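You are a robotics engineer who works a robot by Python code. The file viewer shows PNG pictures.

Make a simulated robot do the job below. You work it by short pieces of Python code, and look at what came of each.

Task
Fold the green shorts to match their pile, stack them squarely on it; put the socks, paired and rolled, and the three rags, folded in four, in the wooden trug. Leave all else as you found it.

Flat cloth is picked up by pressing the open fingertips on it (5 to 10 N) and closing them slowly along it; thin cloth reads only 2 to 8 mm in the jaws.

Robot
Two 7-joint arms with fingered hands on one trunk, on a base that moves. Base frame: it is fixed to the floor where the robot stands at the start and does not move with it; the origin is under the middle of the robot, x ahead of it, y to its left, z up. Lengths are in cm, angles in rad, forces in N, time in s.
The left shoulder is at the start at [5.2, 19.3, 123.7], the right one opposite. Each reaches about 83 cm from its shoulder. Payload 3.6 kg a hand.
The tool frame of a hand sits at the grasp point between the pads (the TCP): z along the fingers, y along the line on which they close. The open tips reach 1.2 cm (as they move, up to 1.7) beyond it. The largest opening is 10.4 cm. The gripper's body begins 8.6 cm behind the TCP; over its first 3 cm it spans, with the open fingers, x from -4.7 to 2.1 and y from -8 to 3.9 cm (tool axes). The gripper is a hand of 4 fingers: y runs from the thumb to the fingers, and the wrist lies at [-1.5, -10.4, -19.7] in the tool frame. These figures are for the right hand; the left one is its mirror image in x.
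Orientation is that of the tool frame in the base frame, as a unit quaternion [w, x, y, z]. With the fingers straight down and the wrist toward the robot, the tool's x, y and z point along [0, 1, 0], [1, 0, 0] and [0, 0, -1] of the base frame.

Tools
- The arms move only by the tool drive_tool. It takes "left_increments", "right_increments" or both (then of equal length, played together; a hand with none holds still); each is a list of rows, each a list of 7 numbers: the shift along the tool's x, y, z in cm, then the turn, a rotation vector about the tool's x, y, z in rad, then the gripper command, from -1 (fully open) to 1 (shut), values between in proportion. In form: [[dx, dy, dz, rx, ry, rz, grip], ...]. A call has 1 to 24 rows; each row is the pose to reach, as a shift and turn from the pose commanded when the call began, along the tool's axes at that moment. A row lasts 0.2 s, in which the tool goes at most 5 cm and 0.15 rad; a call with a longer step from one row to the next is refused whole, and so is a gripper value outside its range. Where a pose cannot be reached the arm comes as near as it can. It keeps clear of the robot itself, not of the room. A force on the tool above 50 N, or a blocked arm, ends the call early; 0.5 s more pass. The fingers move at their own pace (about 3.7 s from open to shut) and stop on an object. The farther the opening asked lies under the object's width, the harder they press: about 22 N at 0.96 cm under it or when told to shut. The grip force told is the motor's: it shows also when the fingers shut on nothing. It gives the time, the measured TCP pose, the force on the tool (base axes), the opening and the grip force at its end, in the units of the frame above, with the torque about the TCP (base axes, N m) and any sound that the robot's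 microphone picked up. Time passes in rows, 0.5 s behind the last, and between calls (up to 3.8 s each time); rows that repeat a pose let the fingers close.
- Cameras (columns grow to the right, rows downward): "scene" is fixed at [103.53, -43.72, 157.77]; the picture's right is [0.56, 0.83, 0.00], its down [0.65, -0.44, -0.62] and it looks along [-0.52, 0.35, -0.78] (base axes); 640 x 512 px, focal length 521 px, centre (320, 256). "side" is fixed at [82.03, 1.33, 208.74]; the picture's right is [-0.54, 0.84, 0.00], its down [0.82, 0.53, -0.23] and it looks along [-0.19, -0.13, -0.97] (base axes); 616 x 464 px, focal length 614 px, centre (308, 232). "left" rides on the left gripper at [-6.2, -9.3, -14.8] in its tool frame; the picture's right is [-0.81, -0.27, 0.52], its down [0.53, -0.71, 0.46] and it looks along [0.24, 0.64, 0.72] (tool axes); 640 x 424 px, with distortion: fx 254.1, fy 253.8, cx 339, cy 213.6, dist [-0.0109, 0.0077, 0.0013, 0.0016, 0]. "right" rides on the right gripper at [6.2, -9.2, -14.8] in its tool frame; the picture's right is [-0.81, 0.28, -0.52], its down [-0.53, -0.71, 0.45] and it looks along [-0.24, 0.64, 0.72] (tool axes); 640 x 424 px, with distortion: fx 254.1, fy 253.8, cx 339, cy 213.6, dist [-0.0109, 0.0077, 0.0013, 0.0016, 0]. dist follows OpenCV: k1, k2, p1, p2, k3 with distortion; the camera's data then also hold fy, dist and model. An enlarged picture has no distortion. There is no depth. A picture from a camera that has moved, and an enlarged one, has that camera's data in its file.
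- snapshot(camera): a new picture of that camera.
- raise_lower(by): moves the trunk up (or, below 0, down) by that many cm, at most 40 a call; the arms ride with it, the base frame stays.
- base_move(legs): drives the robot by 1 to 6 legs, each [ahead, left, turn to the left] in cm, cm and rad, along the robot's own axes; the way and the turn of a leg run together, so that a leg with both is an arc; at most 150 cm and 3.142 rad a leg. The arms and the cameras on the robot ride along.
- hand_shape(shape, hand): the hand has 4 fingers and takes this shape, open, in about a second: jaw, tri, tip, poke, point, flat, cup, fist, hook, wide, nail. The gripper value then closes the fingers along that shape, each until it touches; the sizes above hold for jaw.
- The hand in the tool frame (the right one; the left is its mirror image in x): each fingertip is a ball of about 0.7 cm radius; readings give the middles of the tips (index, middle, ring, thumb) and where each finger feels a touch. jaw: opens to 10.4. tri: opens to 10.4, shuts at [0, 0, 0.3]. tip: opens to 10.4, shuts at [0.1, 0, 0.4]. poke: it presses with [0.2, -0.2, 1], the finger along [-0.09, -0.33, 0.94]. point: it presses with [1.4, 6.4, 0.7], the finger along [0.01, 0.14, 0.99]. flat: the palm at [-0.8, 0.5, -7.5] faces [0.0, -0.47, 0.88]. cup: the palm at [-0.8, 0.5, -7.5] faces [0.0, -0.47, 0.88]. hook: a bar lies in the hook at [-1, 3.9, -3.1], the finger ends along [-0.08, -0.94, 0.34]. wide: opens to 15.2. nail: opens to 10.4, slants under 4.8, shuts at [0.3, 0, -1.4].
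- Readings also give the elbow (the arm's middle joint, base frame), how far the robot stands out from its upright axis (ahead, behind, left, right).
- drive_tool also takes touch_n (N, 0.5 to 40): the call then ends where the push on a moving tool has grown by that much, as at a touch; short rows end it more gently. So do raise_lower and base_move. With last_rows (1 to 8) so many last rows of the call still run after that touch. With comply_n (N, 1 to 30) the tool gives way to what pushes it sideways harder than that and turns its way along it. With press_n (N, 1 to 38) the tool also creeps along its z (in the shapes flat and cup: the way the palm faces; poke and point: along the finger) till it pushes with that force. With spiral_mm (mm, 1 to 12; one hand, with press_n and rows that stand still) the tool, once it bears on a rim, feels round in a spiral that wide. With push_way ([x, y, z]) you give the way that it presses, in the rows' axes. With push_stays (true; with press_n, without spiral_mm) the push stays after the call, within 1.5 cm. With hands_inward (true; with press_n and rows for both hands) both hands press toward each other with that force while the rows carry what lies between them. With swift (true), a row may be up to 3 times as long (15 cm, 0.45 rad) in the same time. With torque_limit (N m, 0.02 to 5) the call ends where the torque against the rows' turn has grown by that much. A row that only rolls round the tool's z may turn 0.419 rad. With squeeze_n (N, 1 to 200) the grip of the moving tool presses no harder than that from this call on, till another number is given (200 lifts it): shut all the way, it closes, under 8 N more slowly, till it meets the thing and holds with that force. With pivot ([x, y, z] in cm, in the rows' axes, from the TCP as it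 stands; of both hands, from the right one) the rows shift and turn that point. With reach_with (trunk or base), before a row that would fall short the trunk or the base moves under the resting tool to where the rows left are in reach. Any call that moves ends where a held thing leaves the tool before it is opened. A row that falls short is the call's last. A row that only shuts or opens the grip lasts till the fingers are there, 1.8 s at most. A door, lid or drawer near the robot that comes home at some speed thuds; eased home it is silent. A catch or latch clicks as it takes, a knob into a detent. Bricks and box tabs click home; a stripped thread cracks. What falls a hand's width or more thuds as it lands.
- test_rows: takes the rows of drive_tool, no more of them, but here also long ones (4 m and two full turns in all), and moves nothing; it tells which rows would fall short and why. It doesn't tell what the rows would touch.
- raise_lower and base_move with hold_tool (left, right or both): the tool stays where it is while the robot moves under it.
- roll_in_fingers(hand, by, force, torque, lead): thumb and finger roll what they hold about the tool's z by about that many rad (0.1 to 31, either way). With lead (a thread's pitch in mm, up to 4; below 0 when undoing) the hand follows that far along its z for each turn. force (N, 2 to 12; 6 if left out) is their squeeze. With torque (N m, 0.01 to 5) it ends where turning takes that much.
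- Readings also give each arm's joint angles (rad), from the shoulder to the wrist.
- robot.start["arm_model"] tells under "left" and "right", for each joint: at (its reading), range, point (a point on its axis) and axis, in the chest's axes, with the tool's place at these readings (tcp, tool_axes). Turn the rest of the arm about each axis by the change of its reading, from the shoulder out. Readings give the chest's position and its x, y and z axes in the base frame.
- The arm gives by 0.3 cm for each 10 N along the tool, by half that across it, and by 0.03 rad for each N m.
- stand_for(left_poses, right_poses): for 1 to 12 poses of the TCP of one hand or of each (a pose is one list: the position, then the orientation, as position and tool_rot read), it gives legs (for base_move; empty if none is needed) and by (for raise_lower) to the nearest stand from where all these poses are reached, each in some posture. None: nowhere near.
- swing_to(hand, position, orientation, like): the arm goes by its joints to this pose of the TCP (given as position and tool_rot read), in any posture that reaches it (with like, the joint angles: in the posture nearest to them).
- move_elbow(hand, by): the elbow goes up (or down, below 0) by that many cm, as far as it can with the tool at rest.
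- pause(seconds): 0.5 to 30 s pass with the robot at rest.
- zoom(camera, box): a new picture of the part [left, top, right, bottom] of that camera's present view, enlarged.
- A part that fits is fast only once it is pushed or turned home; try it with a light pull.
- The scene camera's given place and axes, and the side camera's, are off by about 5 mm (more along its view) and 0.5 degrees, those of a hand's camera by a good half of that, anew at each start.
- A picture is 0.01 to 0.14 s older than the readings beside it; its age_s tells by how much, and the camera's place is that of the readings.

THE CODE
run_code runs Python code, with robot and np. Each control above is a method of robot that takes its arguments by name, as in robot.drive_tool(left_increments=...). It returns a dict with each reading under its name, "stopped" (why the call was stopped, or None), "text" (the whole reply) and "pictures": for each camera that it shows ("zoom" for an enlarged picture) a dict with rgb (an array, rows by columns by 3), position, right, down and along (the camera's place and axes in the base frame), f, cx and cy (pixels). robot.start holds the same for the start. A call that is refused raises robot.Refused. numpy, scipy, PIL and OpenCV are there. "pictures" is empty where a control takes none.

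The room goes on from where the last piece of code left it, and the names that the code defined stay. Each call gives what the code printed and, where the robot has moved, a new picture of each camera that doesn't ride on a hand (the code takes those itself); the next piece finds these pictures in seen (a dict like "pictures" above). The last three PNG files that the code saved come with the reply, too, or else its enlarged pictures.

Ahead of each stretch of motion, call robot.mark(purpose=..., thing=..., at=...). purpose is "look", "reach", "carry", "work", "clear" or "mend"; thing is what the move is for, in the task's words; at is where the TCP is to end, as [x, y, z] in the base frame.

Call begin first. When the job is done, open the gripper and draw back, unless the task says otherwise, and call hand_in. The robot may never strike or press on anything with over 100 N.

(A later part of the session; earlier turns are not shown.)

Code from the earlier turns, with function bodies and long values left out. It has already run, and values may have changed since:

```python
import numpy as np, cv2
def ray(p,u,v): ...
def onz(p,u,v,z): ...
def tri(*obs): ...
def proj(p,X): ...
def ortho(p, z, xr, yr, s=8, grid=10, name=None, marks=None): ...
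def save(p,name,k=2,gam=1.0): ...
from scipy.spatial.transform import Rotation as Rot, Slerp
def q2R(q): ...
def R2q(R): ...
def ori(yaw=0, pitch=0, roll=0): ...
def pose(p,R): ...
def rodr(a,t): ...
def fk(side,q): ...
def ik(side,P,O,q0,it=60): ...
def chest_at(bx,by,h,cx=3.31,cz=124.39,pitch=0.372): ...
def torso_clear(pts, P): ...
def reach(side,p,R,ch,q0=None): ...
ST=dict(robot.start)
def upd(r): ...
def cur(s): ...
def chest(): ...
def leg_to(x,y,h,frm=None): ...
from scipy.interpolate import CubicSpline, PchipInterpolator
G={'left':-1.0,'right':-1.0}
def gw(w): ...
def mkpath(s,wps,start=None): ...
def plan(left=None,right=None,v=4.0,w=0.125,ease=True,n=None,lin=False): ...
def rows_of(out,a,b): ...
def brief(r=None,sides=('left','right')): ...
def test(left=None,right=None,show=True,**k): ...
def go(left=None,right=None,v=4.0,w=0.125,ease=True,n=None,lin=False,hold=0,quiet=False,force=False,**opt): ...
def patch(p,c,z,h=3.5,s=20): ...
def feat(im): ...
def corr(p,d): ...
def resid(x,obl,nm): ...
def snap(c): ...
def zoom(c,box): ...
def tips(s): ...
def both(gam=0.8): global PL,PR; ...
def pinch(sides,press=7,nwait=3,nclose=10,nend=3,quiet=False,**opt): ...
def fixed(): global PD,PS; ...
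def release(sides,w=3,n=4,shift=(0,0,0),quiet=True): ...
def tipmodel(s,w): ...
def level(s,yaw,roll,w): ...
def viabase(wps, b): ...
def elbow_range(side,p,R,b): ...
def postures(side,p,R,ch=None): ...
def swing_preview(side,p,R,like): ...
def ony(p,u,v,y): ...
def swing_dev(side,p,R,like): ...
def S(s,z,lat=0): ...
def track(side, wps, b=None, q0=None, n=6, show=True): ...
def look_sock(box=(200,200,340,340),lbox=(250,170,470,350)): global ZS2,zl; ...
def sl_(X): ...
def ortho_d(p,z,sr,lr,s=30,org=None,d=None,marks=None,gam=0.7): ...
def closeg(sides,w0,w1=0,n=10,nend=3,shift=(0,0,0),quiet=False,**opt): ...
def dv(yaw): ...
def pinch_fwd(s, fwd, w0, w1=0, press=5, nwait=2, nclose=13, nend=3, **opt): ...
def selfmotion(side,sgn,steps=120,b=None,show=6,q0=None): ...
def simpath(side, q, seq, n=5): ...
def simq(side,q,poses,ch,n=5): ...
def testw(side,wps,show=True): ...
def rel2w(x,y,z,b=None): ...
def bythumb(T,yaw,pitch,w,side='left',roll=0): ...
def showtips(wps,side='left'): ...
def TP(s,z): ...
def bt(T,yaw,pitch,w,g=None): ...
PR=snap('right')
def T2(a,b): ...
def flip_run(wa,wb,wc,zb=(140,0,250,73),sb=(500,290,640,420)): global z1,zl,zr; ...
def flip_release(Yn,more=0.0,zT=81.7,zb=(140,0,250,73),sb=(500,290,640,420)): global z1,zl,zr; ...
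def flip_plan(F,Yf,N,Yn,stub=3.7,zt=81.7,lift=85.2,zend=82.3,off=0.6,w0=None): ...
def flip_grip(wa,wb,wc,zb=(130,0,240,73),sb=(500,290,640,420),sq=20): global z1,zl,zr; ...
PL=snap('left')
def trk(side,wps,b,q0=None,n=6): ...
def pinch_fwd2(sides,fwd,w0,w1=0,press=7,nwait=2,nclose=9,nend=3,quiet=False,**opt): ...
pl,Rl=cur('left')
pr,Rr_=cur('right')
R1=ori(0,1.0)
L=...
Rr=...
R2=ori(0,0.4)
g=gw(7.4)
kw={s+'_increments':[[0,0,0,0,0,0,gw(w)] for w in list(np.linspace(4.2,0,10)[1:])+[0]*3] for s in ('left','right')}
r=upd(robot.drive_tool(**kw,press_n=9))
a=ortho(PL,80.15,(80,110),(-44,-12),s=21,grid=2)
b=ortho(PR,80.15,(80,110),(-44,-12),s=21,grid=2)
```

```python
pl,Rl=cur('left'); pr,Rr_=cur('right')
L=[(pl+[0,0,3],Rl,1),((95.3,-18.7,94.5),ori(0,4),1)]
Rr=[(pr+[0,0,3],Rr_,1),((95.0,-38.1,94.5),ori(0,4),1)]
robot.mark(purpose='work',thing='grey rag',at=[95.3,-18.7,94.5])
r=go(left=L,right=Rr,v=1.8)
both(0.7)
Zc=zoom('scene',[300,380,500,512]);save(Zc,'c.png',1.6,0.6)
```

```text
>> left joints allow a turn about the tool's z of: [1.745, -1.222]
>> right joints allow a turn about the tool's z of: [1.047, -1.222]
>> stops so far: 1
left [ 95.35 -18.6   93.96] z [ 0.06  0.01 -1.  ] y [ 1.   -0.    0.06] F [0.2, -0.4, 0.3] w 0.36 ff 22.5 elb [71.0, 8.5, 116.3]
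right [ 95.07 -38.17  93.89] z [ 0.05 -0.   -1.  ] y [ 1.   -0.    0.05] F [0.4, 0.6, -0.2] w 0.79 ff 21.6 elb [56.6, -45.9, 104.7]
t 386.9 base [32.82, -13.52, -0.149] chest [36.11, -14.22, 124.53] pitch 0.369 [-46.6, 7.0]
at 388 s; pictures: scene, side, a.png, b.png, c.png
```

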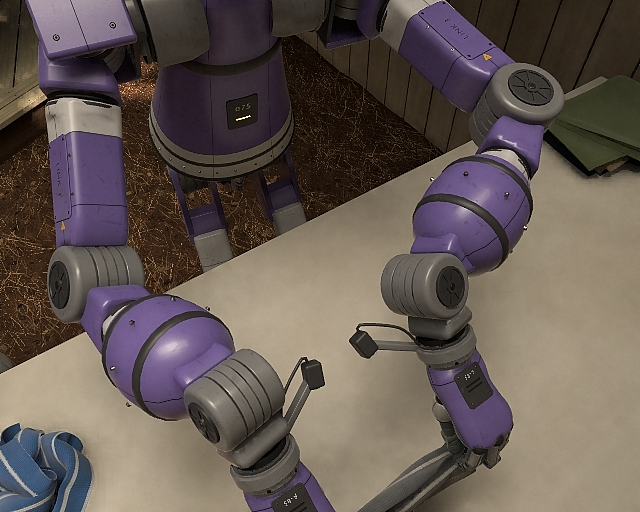

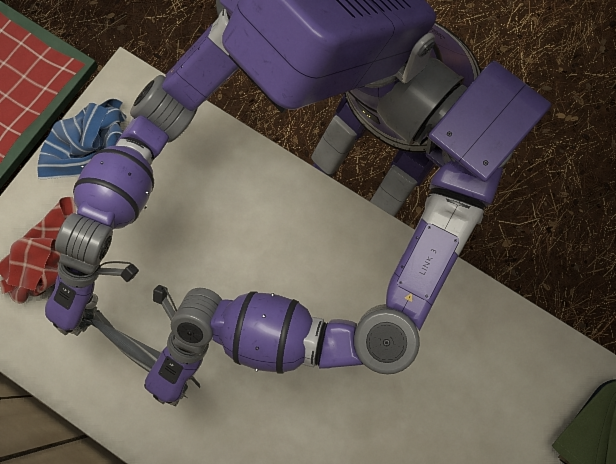

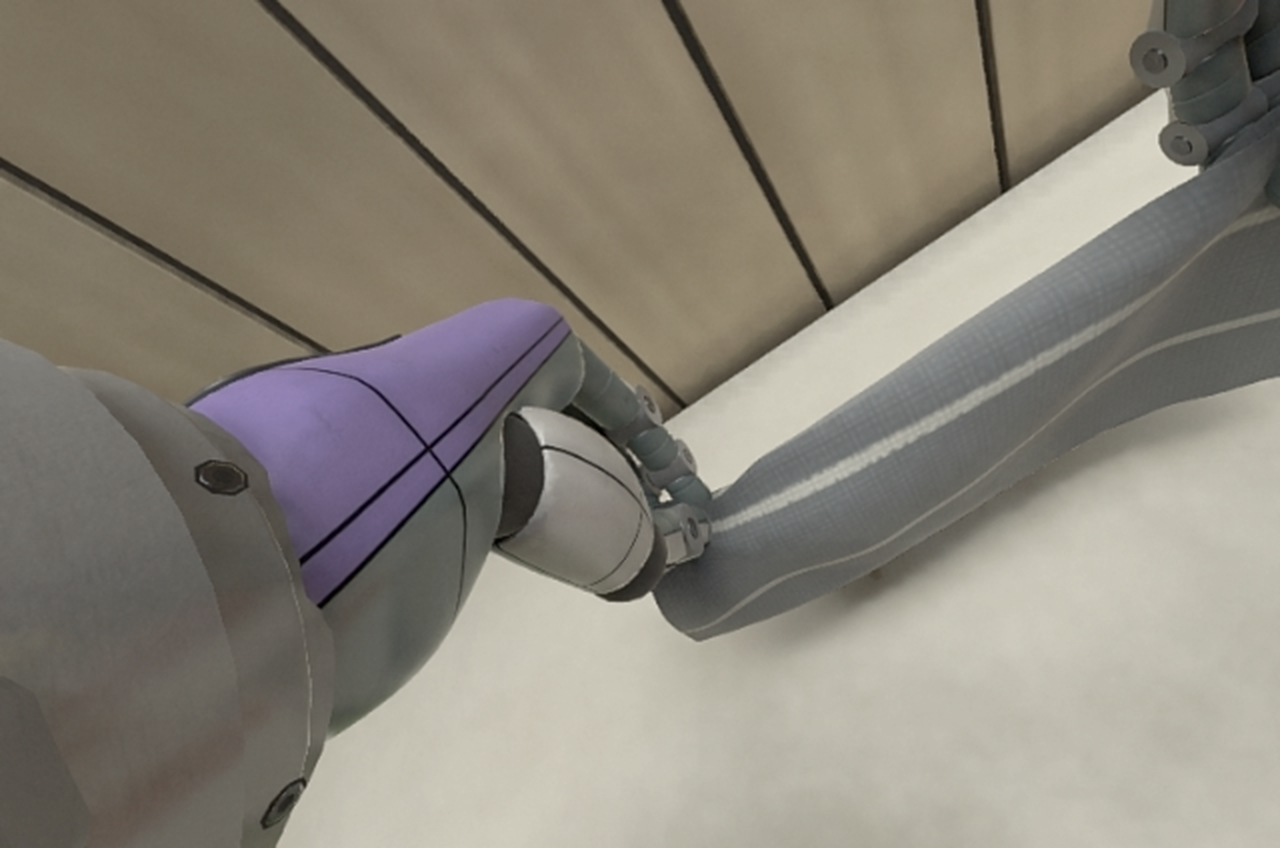

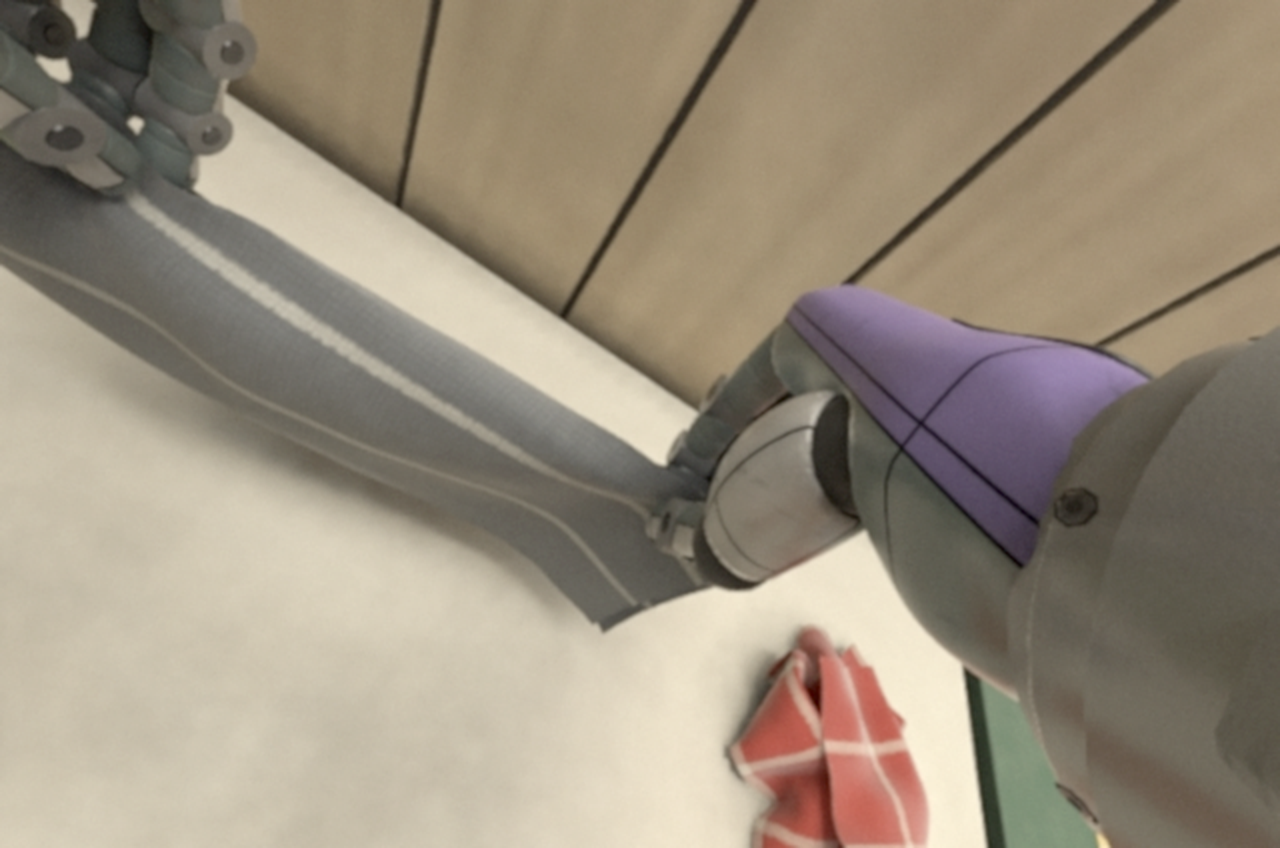

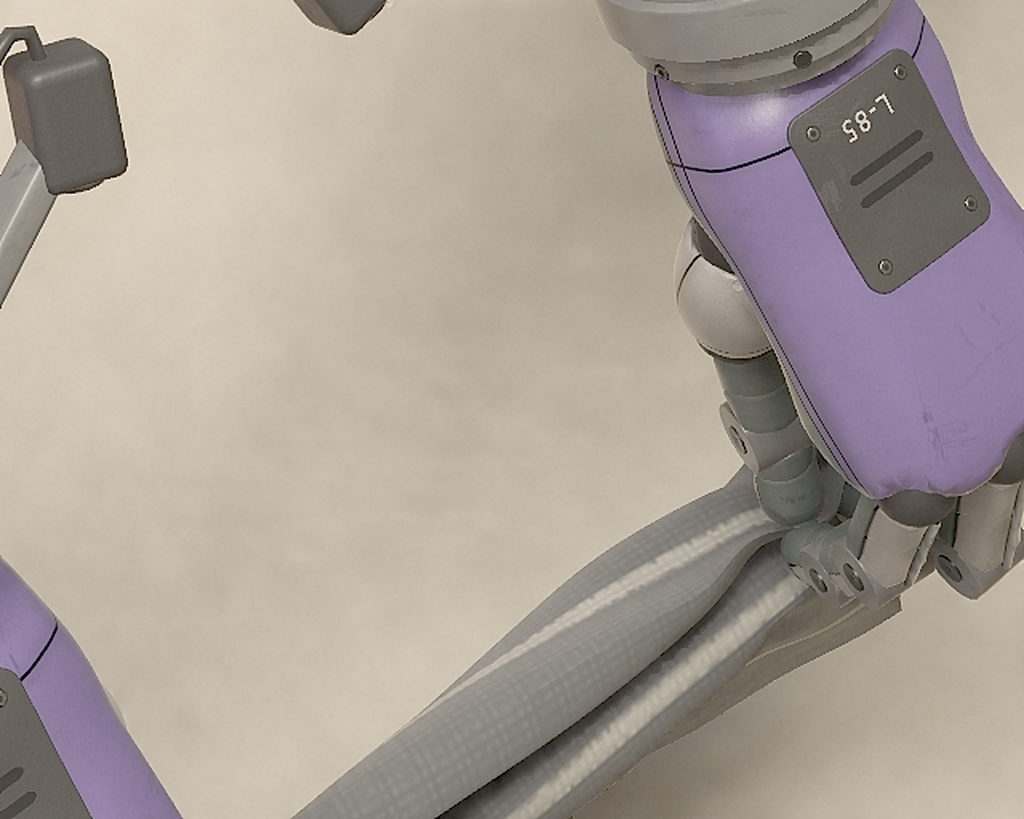

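```python
for z in (83,84,85): print(z,onz(PR,602/2,628/2,z).round(1),onz(PL,700/2,640/2,z).round(1))
Za=zoom('right',[240,230,380,330]);save(Za,'a.png',1.5,0.6)
Zb=zoom('left',[300,220,460,340]);save(Zb,'b.png',1.5,0.6)
def laypath(y,x0=95.2):
    return [((x0-1.6,y,91.8),ori(0,10),1),((x0-5,y,87.8),ori(0,18),1),((x0-9.5,y,84.2),ori(0,28),1),((x0-13.5,y,82.3),ori(0,35),1)]
L=laypath(-18.5); Rr=laypath(-38.3)
print(test(L,Rr,v=2.0)); track('left',L); track('right',Rr); showtips(L)
```

```text
83 [ 94.5 -40.9  83. ] [ 96.3 -12.7  83. ]
84 [ 94.1 -40.5  84. ] [ 95.9 -13.2  84. ]
85 [ 93.7 -40.2  85. ] [ 95.4 -13.7  85. ]
N 11 | every row is in reach
True
[ 94. -18.  92.] err 0.0 [ 1.62  0.41 -1.59  1.56  0.45 -1.29  1.51] elb [ 70.  10. 114.] marg 0.72
[ 90. -18.  88.] err 0.0 [ 1.51  0.42 -1.68  1.67  0.16 -1.36  1.71] elb [ 69.  10. 111.] marg 0.65
[ 86. -18.  84.] err 0.0 [ 1.38  0.39 -1.81  1.73 -0.17 -1.51  1.89] elb [ 67.  10. 107.] marg 0.5
[ 82. -18.  82.] err 0.0 [ 1.29  0.35 -1.9   1.73 -0.38 -1.65  1.99] elb [ 65.   9. 105.] marg 0.36
[ 94. -38.  92.] err 0.0 [ 1.01  0.39 -0.51  1.52  0.38 -1.14  0.34] elb [ 53. -47. 102.] marg 0.79
[ 90. -38.  88.] err 0.0 [ 0.78  0.45 -0.48  1.67  0.24 -0.92  0.41] elb [ 47. -48.  98.] marg 0.84
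[ 86. -38.  84.] err 0.0 [ 0.49  0.45 -0.4   1.77  0.   -0.63  0.51] elb [ 39. -47.  96.] marg 0.74
[ 82. -38.  82.] err 0.0 [ 0.27  0.39 -0.29  1.81 -0.17 -0.39  0.55] elb [ 33. -45.  95.] marg 0.7
Traceback (most recent call last):
  File "code168", line 7, in <module>
    print(test(L,Rr,v=2.0)); track('left',L); track('right',Rr); showtips(L)
                                                                 ~~~~~~~~^^^
  File "code111", line 5, in showtips
    ww=(1-w[2])*5.2; t=w[0]+w[1].apply(tipmodel(side,ww)); print('tcp',w[0].round(1),'mid',t[1].round(1),'thumb',t[3].round(1))
                                                                       ^^^^^^^^^^
AttributeError: 'tuple' object has no attribute 'round'. Did you mean: 'count'?
at 388 s; pictures: scene, side, a.png, b.png
```

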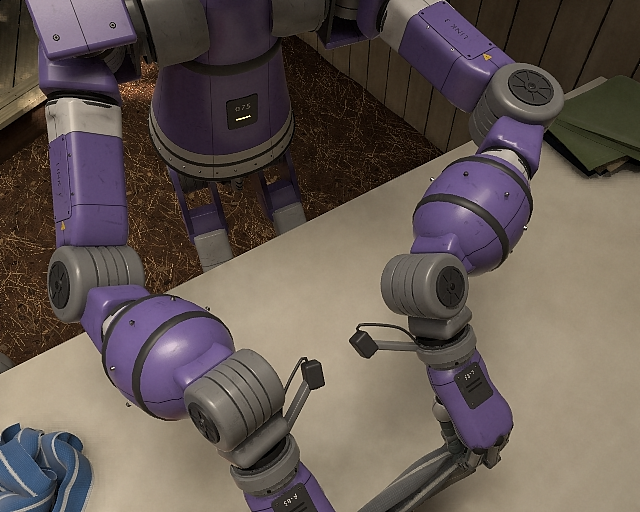

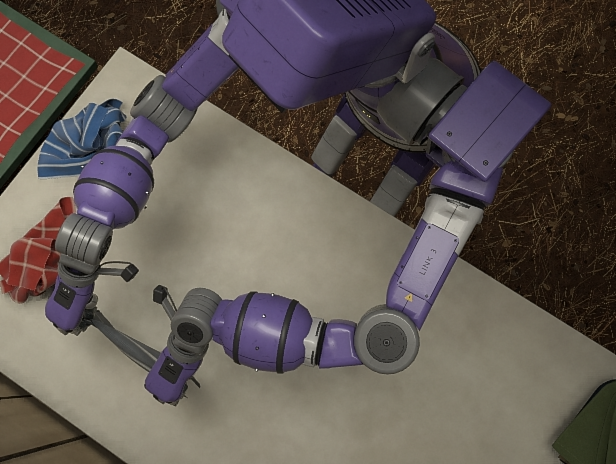

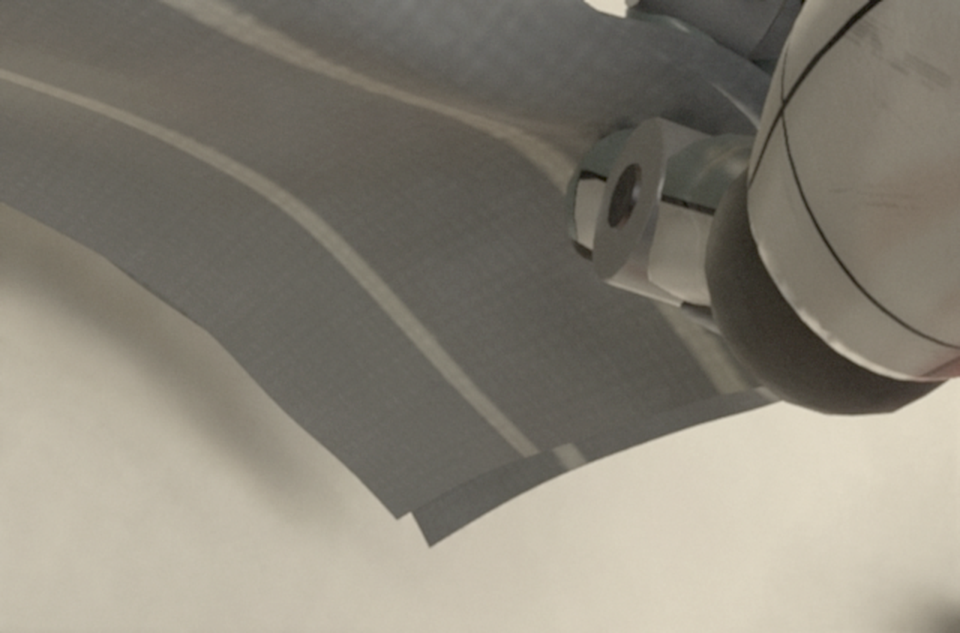

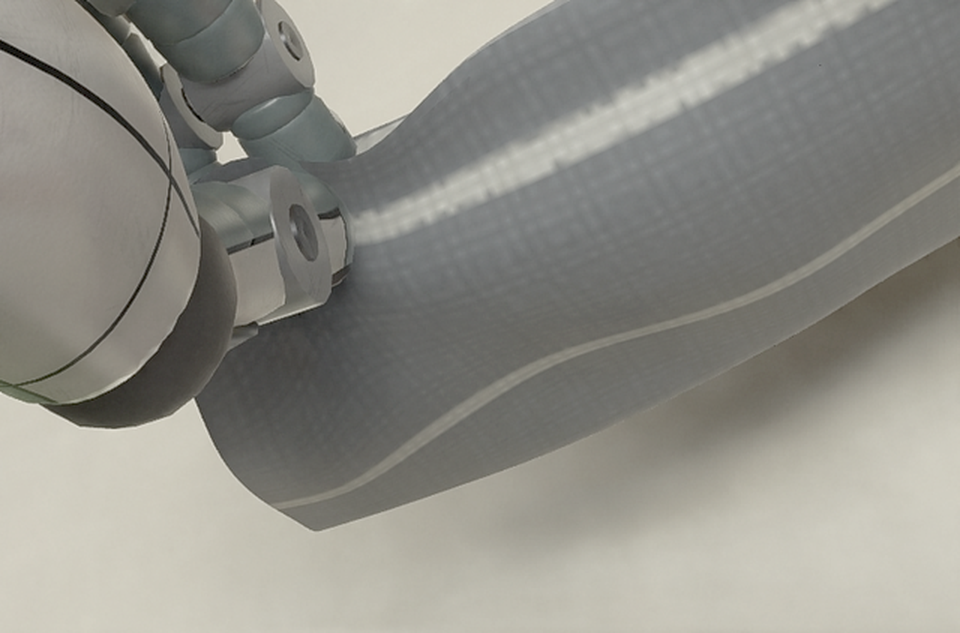

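```python
robot.mark(purpose='work',thing='grey rag',at=list(L[-1][0]))
r=go(left=L,right=Rr,v=1.8); print(tips('left'),tips('right'))
both(0.7)
Zc=zoom('scene',[230,370,470,512]);save(Zc,'c.png',1.8,0.6)
```

```text
>> left joints allow a turn about the tool's z of: [1.92, -2.269]
>> right joints allow a turn about the tool's z of: [0.349, -5.236]
>> stops so far: 1
left [ 81.66 -18.63  82.27] z [ 0.57 -0.   -0.82] y [0.82 0.01 0.57] F [0.3, 0.3, 0.4] w 0.34 ff 21.9 elb [65.2, 8.8, 104.7]
right [ 81.57 -38.3   82.23] z [ 0.57  0.   -0.82] y [0.82 0.   0.57] F [0.4, 0.5, 0.1] w 0.77 ff 21.6 elb [33.2, -44.4, 94.6]
t 390.5 base [32.82, -13.52, -0.149] chest [36.06, -14.22, 124.61] pitch 0.367 [-46.6, 7.0]
[[ 82.86 -19.22  82.61]
 [ 82.5  -17.49  82.42]
 [ 82.04 -15.79  82.57]
 [ 81.71 -18.85  82.24]] [[ 82.62 -37.84  82.57]
 [ 82.56 -39.39  82.45]
 [ 82.08 -41.04  82.67]
 [ 81.34 -38.21  82.03]]
at 391 s; pictures: scene, side, a.png, b.png, c.png
```

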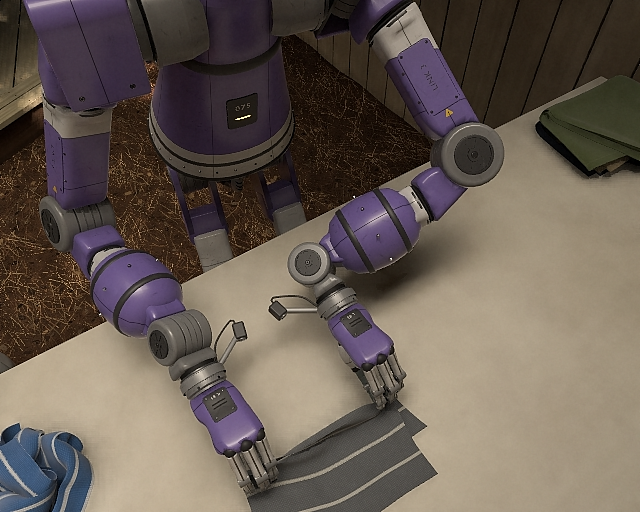

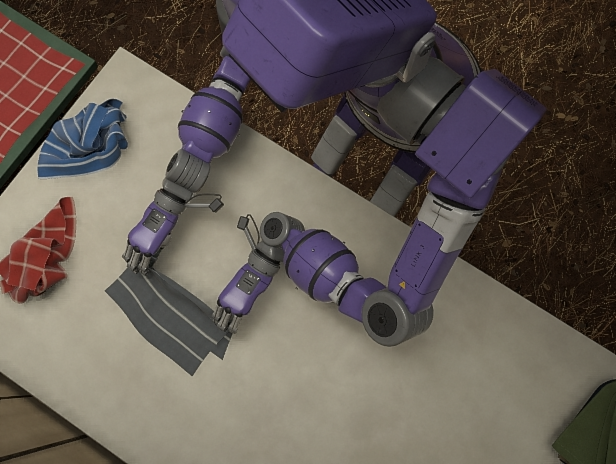

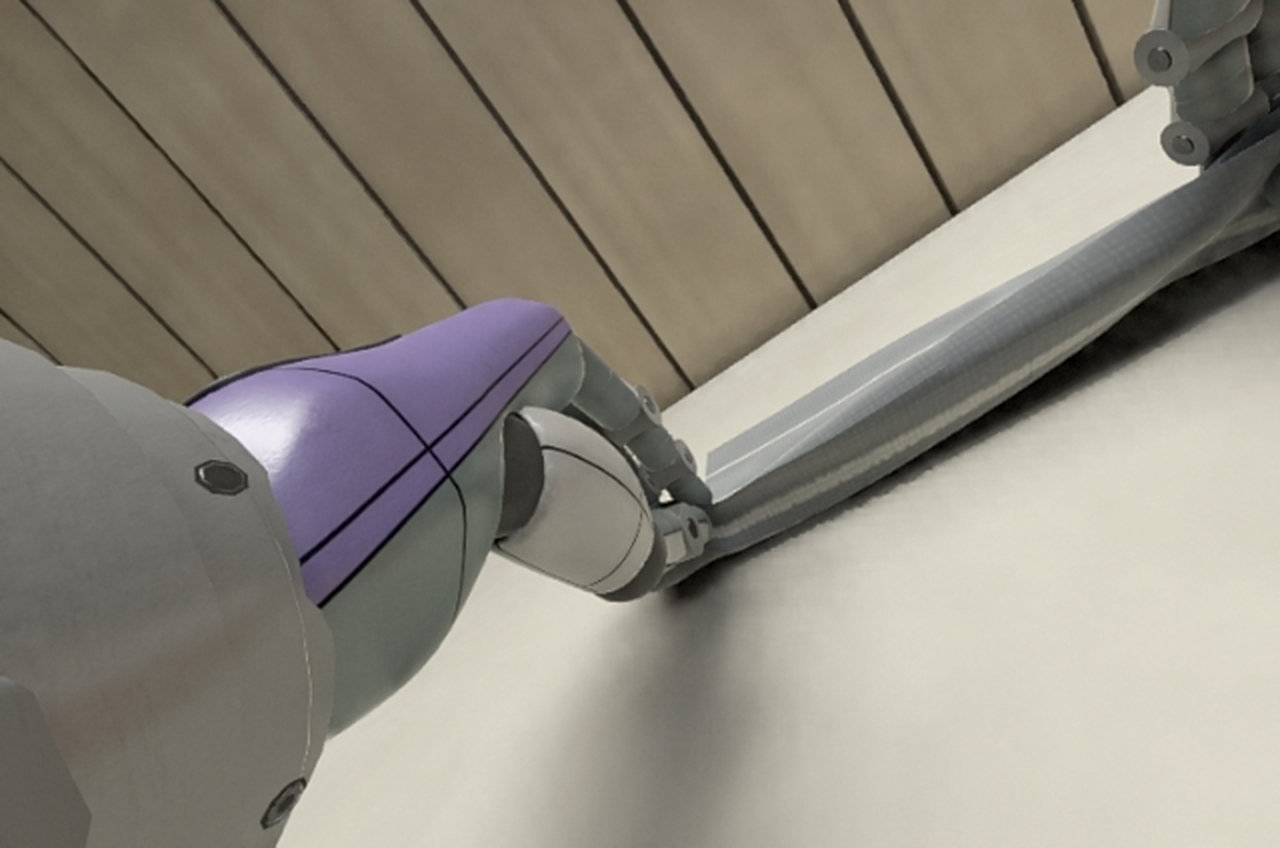

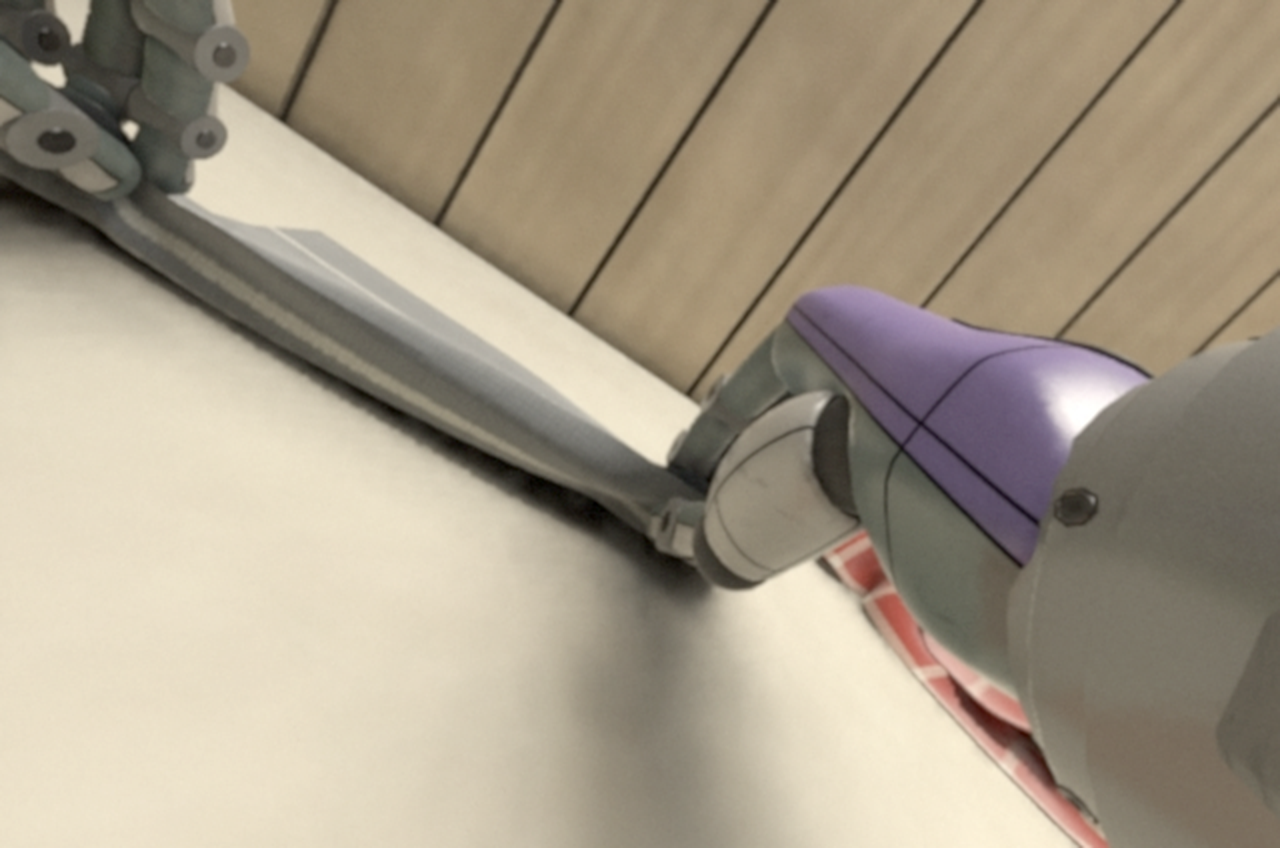

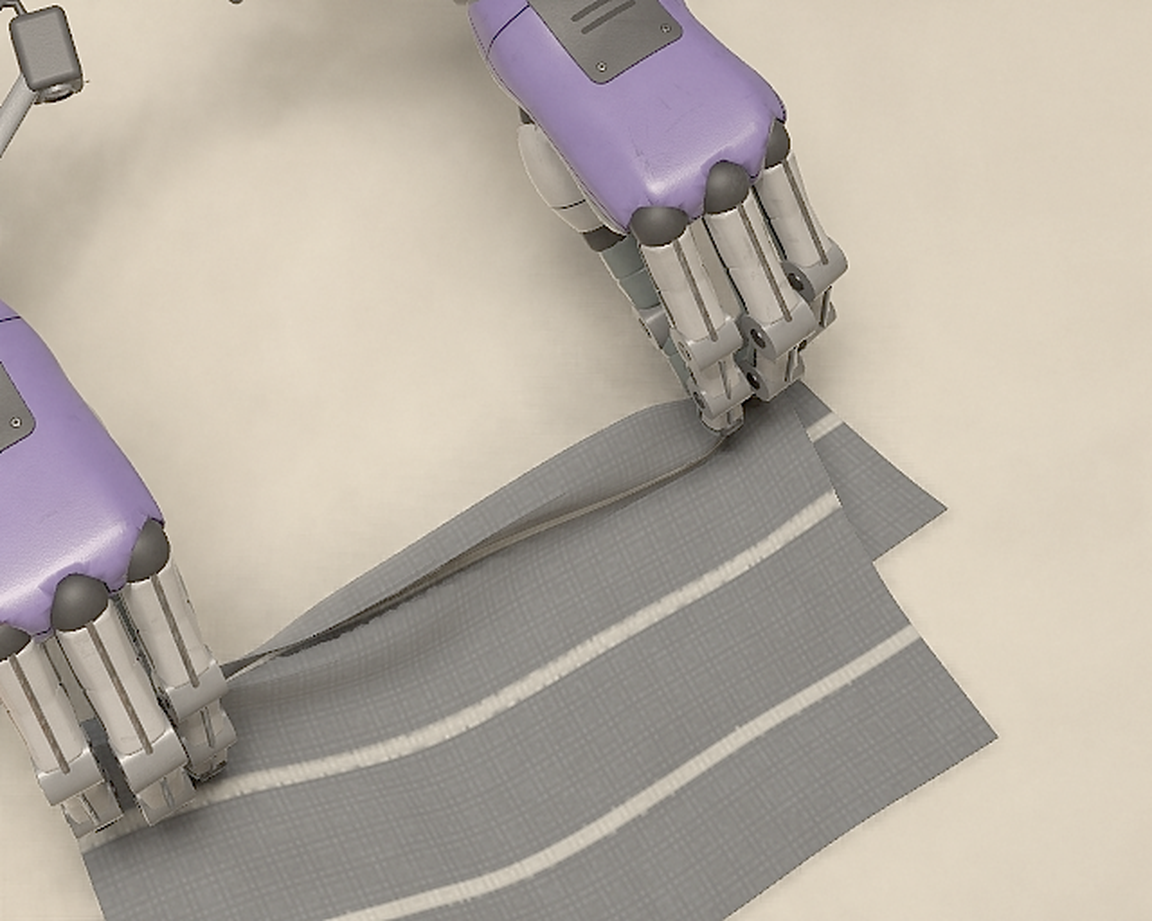

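```python
def relpath(s,y,x0,dz=0):
    return [bythumb((x0-0.9,y,81.9+dz),0,35,1.6,s),bythumb((x0-2.6,y,81.7+dz),0,34,3.2,s),bythumb((x0-4.6,y,82.6+dz),0,31,4.2,s),bythumb((x0-5,y,87.5+dz),0,22,5,s)]
L=relpath('left',-18.6,81.4); Rr=relpath('right',-38.3,81.3)
robot.mark(purpose='clear',thing='grey rag',at=L[-1][0].tolist())
r=go(left=L,right=Rr,n=11,ease=False)
both(0.7)
Zc=zoom('scene',[230,370,470,512]);save(Zc,'c.png',1.8,0.6)
Zd=zoom('side',[90,245,250,385]); ortho(Zd,80.2,(74,100),(-46,-10),s=26,grid=2,name='b.png')
```

```text
>> left joints allow a turn about the tool's z of: [1.745, -1.396]
>> right joints allow a turn about the tool's z of: [1.047, -4.887]
>> stops so far: 1
left [ 79.36 -18.55  88.83] z [ 0.38  0.   -0.93] y [0.93 0.   0.38] F [0.0, 0.8, 0.1] w 4.84 ff 0.0 elb [67.2, 10.9, 108.2]
right [ 79.3  -38.26  88.88] z [ 0.38 -0.   -0.93] y [ 0.93 -0.    0.38] F [0.7, 0.2, -0.1] w 4.75 ff 0.1 elb [35.9, -50.1, 97.3]
t 393.2 base [32.82, -13.52, -0.149] chest [36.08, -14.21, 124.59] pitch 0.368 [-46.6, 7.0]
at 393 s; pictures: scene, side, a.png, c.png, b.png
```

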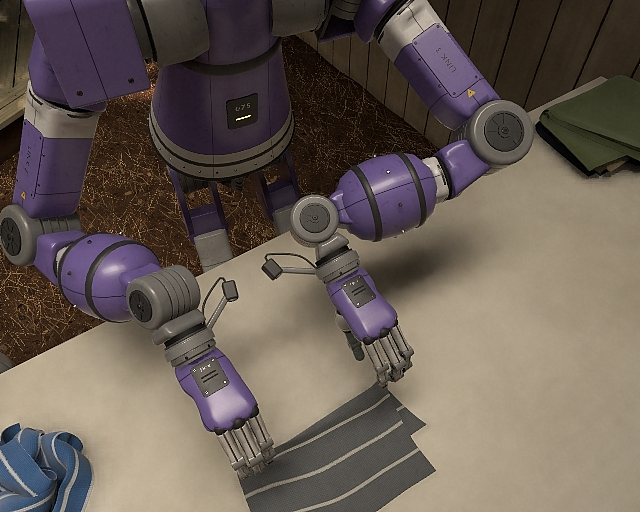

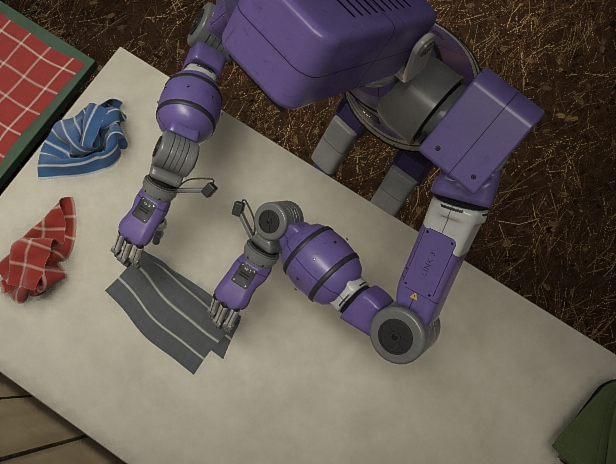

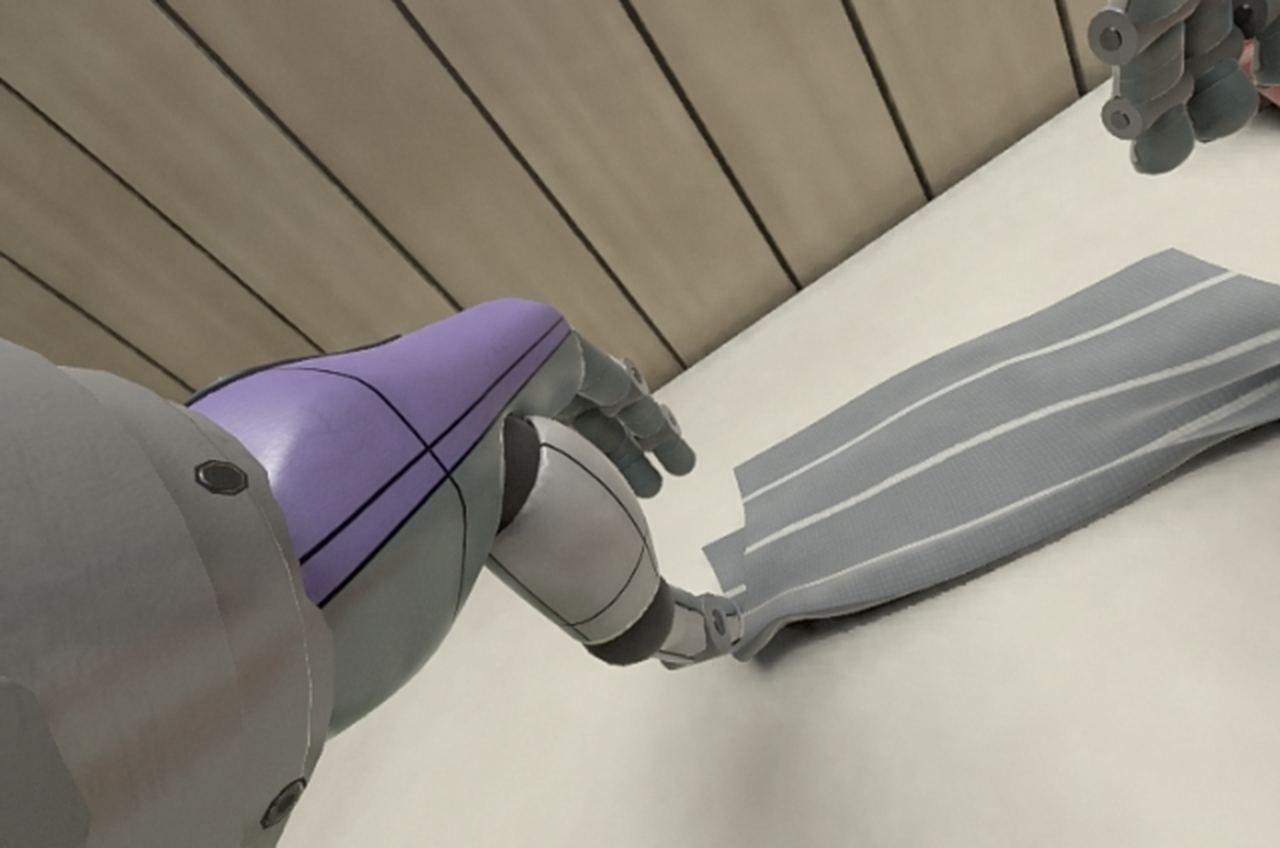

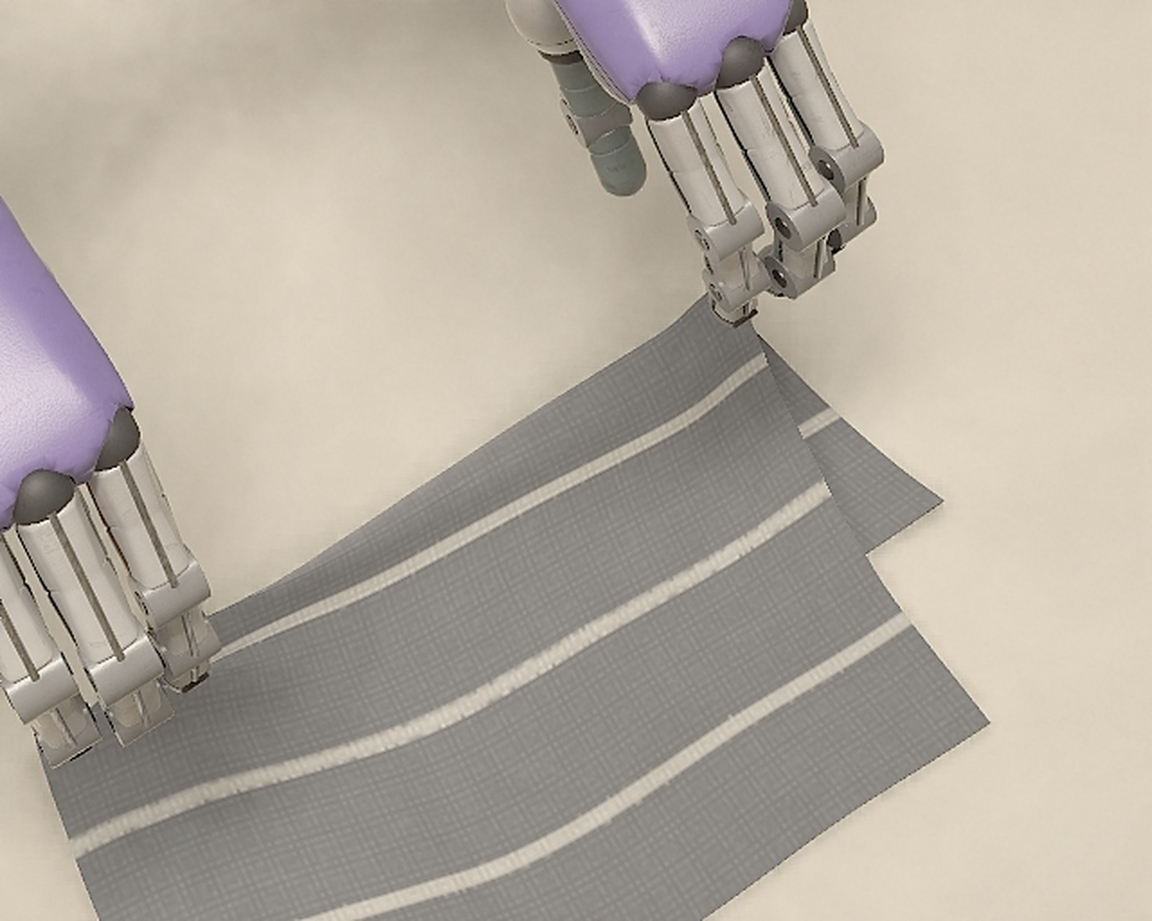

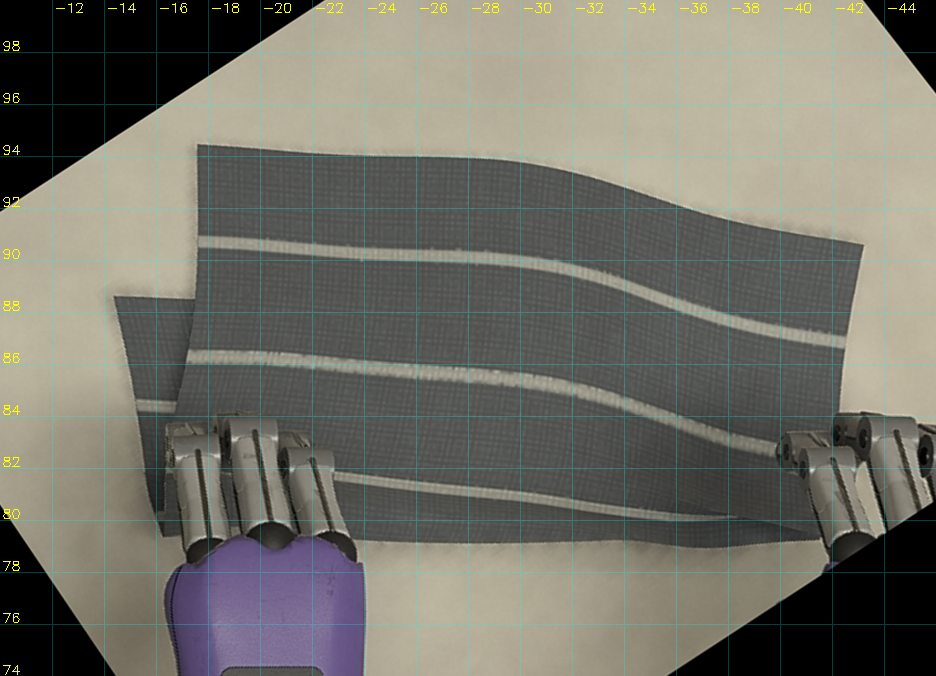

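```python
save(PR,'a.png',2,0.7)
Zc=zoom('scene',[220,440,310,512]);save(Zc,'b.png',1.5,0.5)
Zd=zoom('side',[95,255,175,315]);save(Zd,'c.png',1.6,0.5)
```

```text
at 393 s; pictures: a.png, b.png, c.png
```

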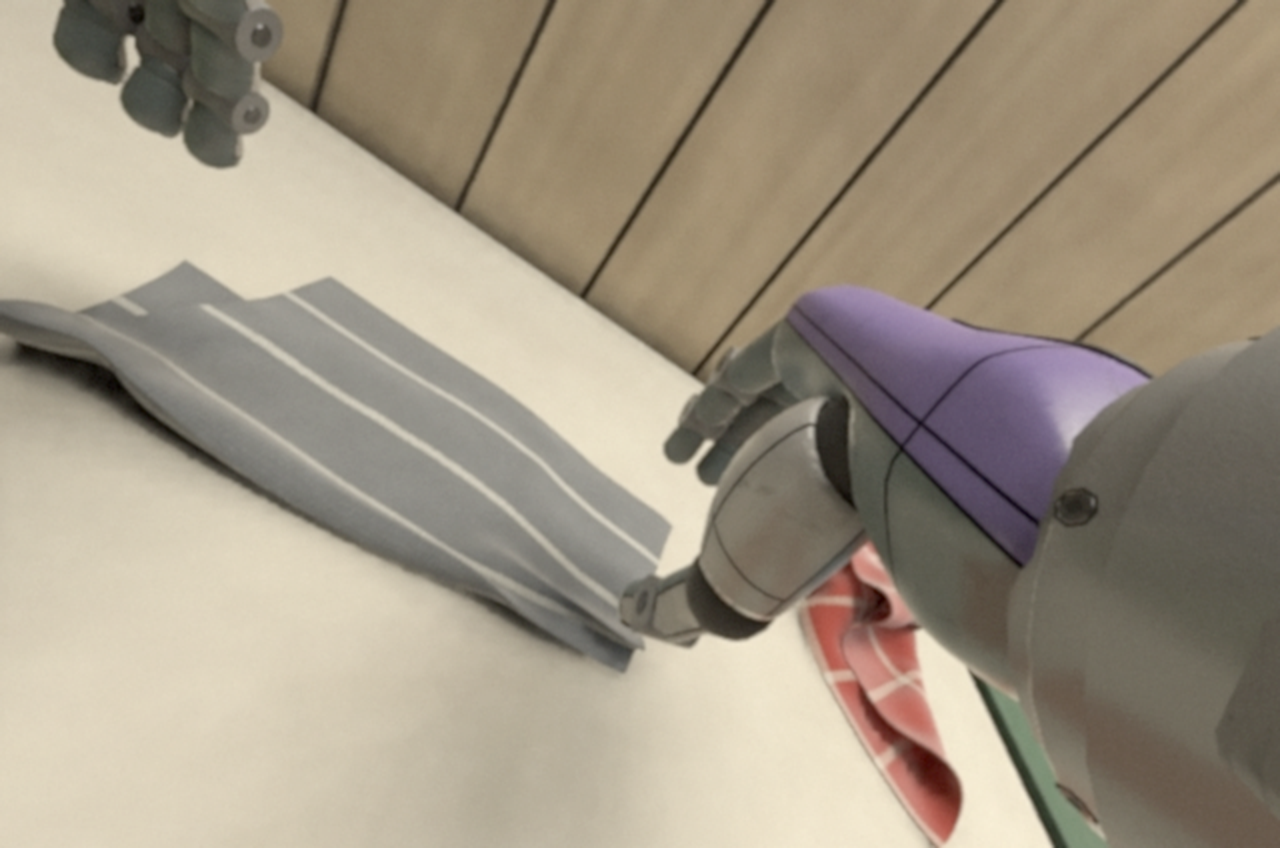

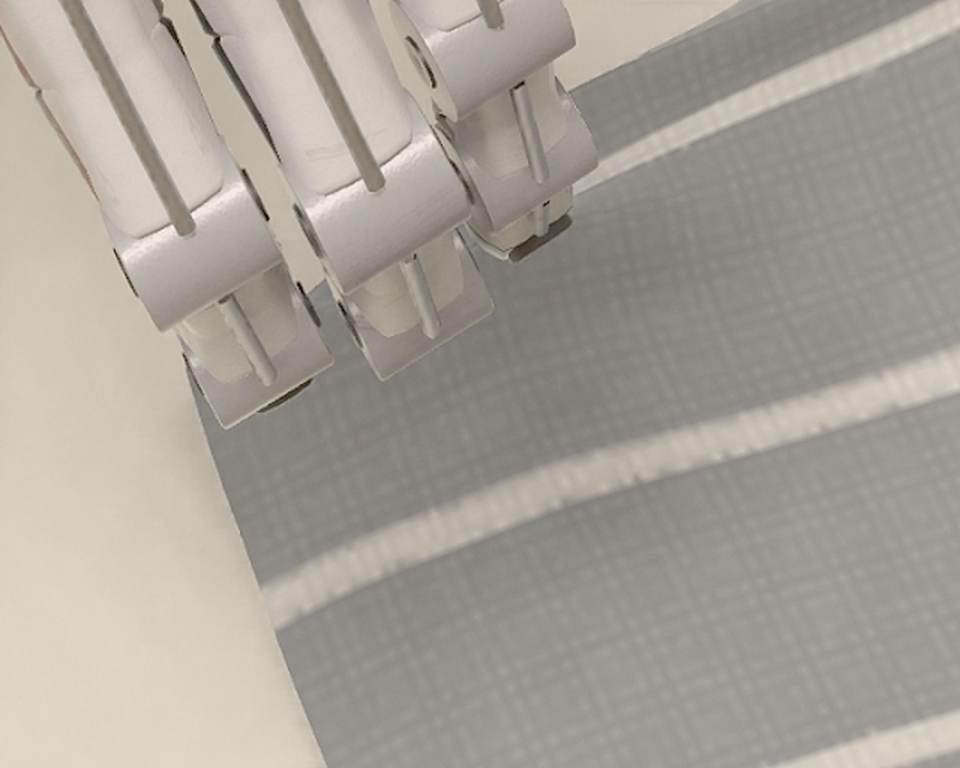

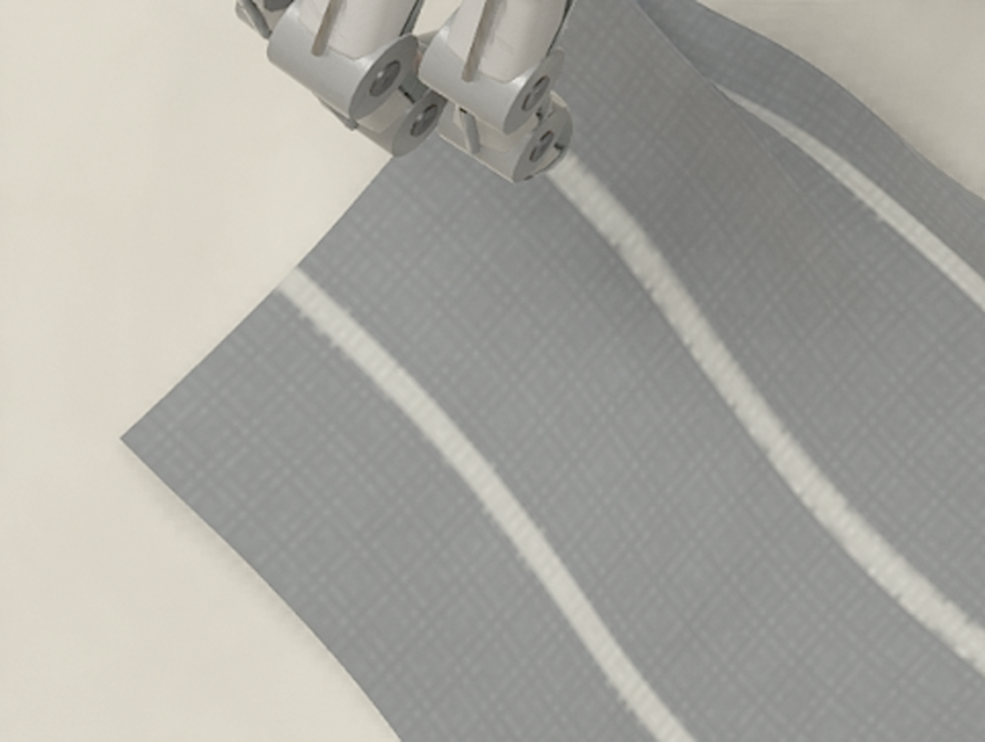

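```python
def byindex(I,yaw,pitch,w,side,roll=0):
    R=ori(yaw,pitch,roll); return (np.array(I,float)-R.apply(tipmodel(side,w)[0]),R,gw(w))
print(ori(0,0,4).apply(tipmodel('right',4.4)).round(2), ori(0,0,-4).apply(tipmodel('right',4.4)).round(2))
w=4.4
L=[byindex((89,-20.6,87),0,8,w,'left'),byindex((93.3,-20.6,83),0,-2,w,'left'),byindex((93.4,-20.6,80.95),0,-4,w,'left')]
Rr=[byindex((87,-40.5,87),0,8,w,'right'),byindex((90.1,-41.4,83),0,-2,w,'right'),byindex((90.15,-41.4,80.95),0,-4,w,'right')]
showtips(L);showtips(Rr,'right')
robot.mark(purpose='mend',thing='grey rag',at=L[-1][0].tolist())
r=go(left=L,right=Rr,v=2.4); print(tips('left'),tips('right'))
both(0.7)
```

```text
[[ 2.95  0.66 -0.36]
 [ 2.95 -1.09 -0.48]
 [ 3.   -2.69 -0.23]
 [-2.95  0.02 -0.23]] [[ 2.95  0.6  -0.45]
 [ 2.95 -1.15 -0.32]
 [ 3.   -2.7   0.15]
 [-2.95 -0.02 -0.23]]
tcp [ 86. -20.  87.] mid [ 89.  -18.8  87. ] thumb [ 83.1 -20.   86.4]
tcp [ 90.4 -20.   83.5] mid [ 93.3 -18.8  83. ] thumb [ 87.4 -20.   83.4]
tcp [ 90.5 -20.   81.6] mid [ 93.4 -18.8  81. ] thumb [ 87.5 -20.   81.5]
tcp [ 84.  -41.1  87. ] mid [ 87.  -42.2  87. ] thumb [ 81.1 -41.1  86.4]
tcp [ 87.2 -42.   83.5] mid [ 90.1 -43.2  83. ] thumb [ 84.2 -42.   83.4]
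tcp [ 87.2 -42.   81.6] mid [ 90.2 -43.2  81. ] thumb [ 84.3 -42.   81.5]
>> left joints allow a turn about the tool's z of: [0.873, -1.047]
>> right joints allow a turn about the tool's z of: [1.571, -1.222]
>> stops so far: 1
left [ 90.5  -20.02  81.67] z [-0.07  0.   -1.  ] y [ 1.   -0.   -0.07] F [0.6, 0.4, 0.8] w 4.36 ff 0.0 elb [68.7, 6.3, 109.8]
right [ 87.26 -41.94  81.57] z [-0.07  0.   -1.  ] y [ 1.    0.   -0.07] F [0.2, 0.0, 0.3] w 4.46 ff 0.1 elb [49.7, -48.4, 100.6]
t 395.1 base [32.82, -13.52, -0.149] chest [36.06, -14.22, 124.65] pitch 0.366 [-46.6, 7.0]
[[ 93.35 -20.62  81.09]
 [ 93.31 -18.83  81.02]
 [ 93.46 -17.27  81.45]
 [ 87.47 -19.96  81.61]] [[ 90.15 -41.29  80.95]
 [ 90.06 -43.12  81.09]
 [ 90.26 -44.72  81.38]
 [ 84.26 -41.98  81.51]]
at 395 s; pictures: scene, side, a.png, b.png
```

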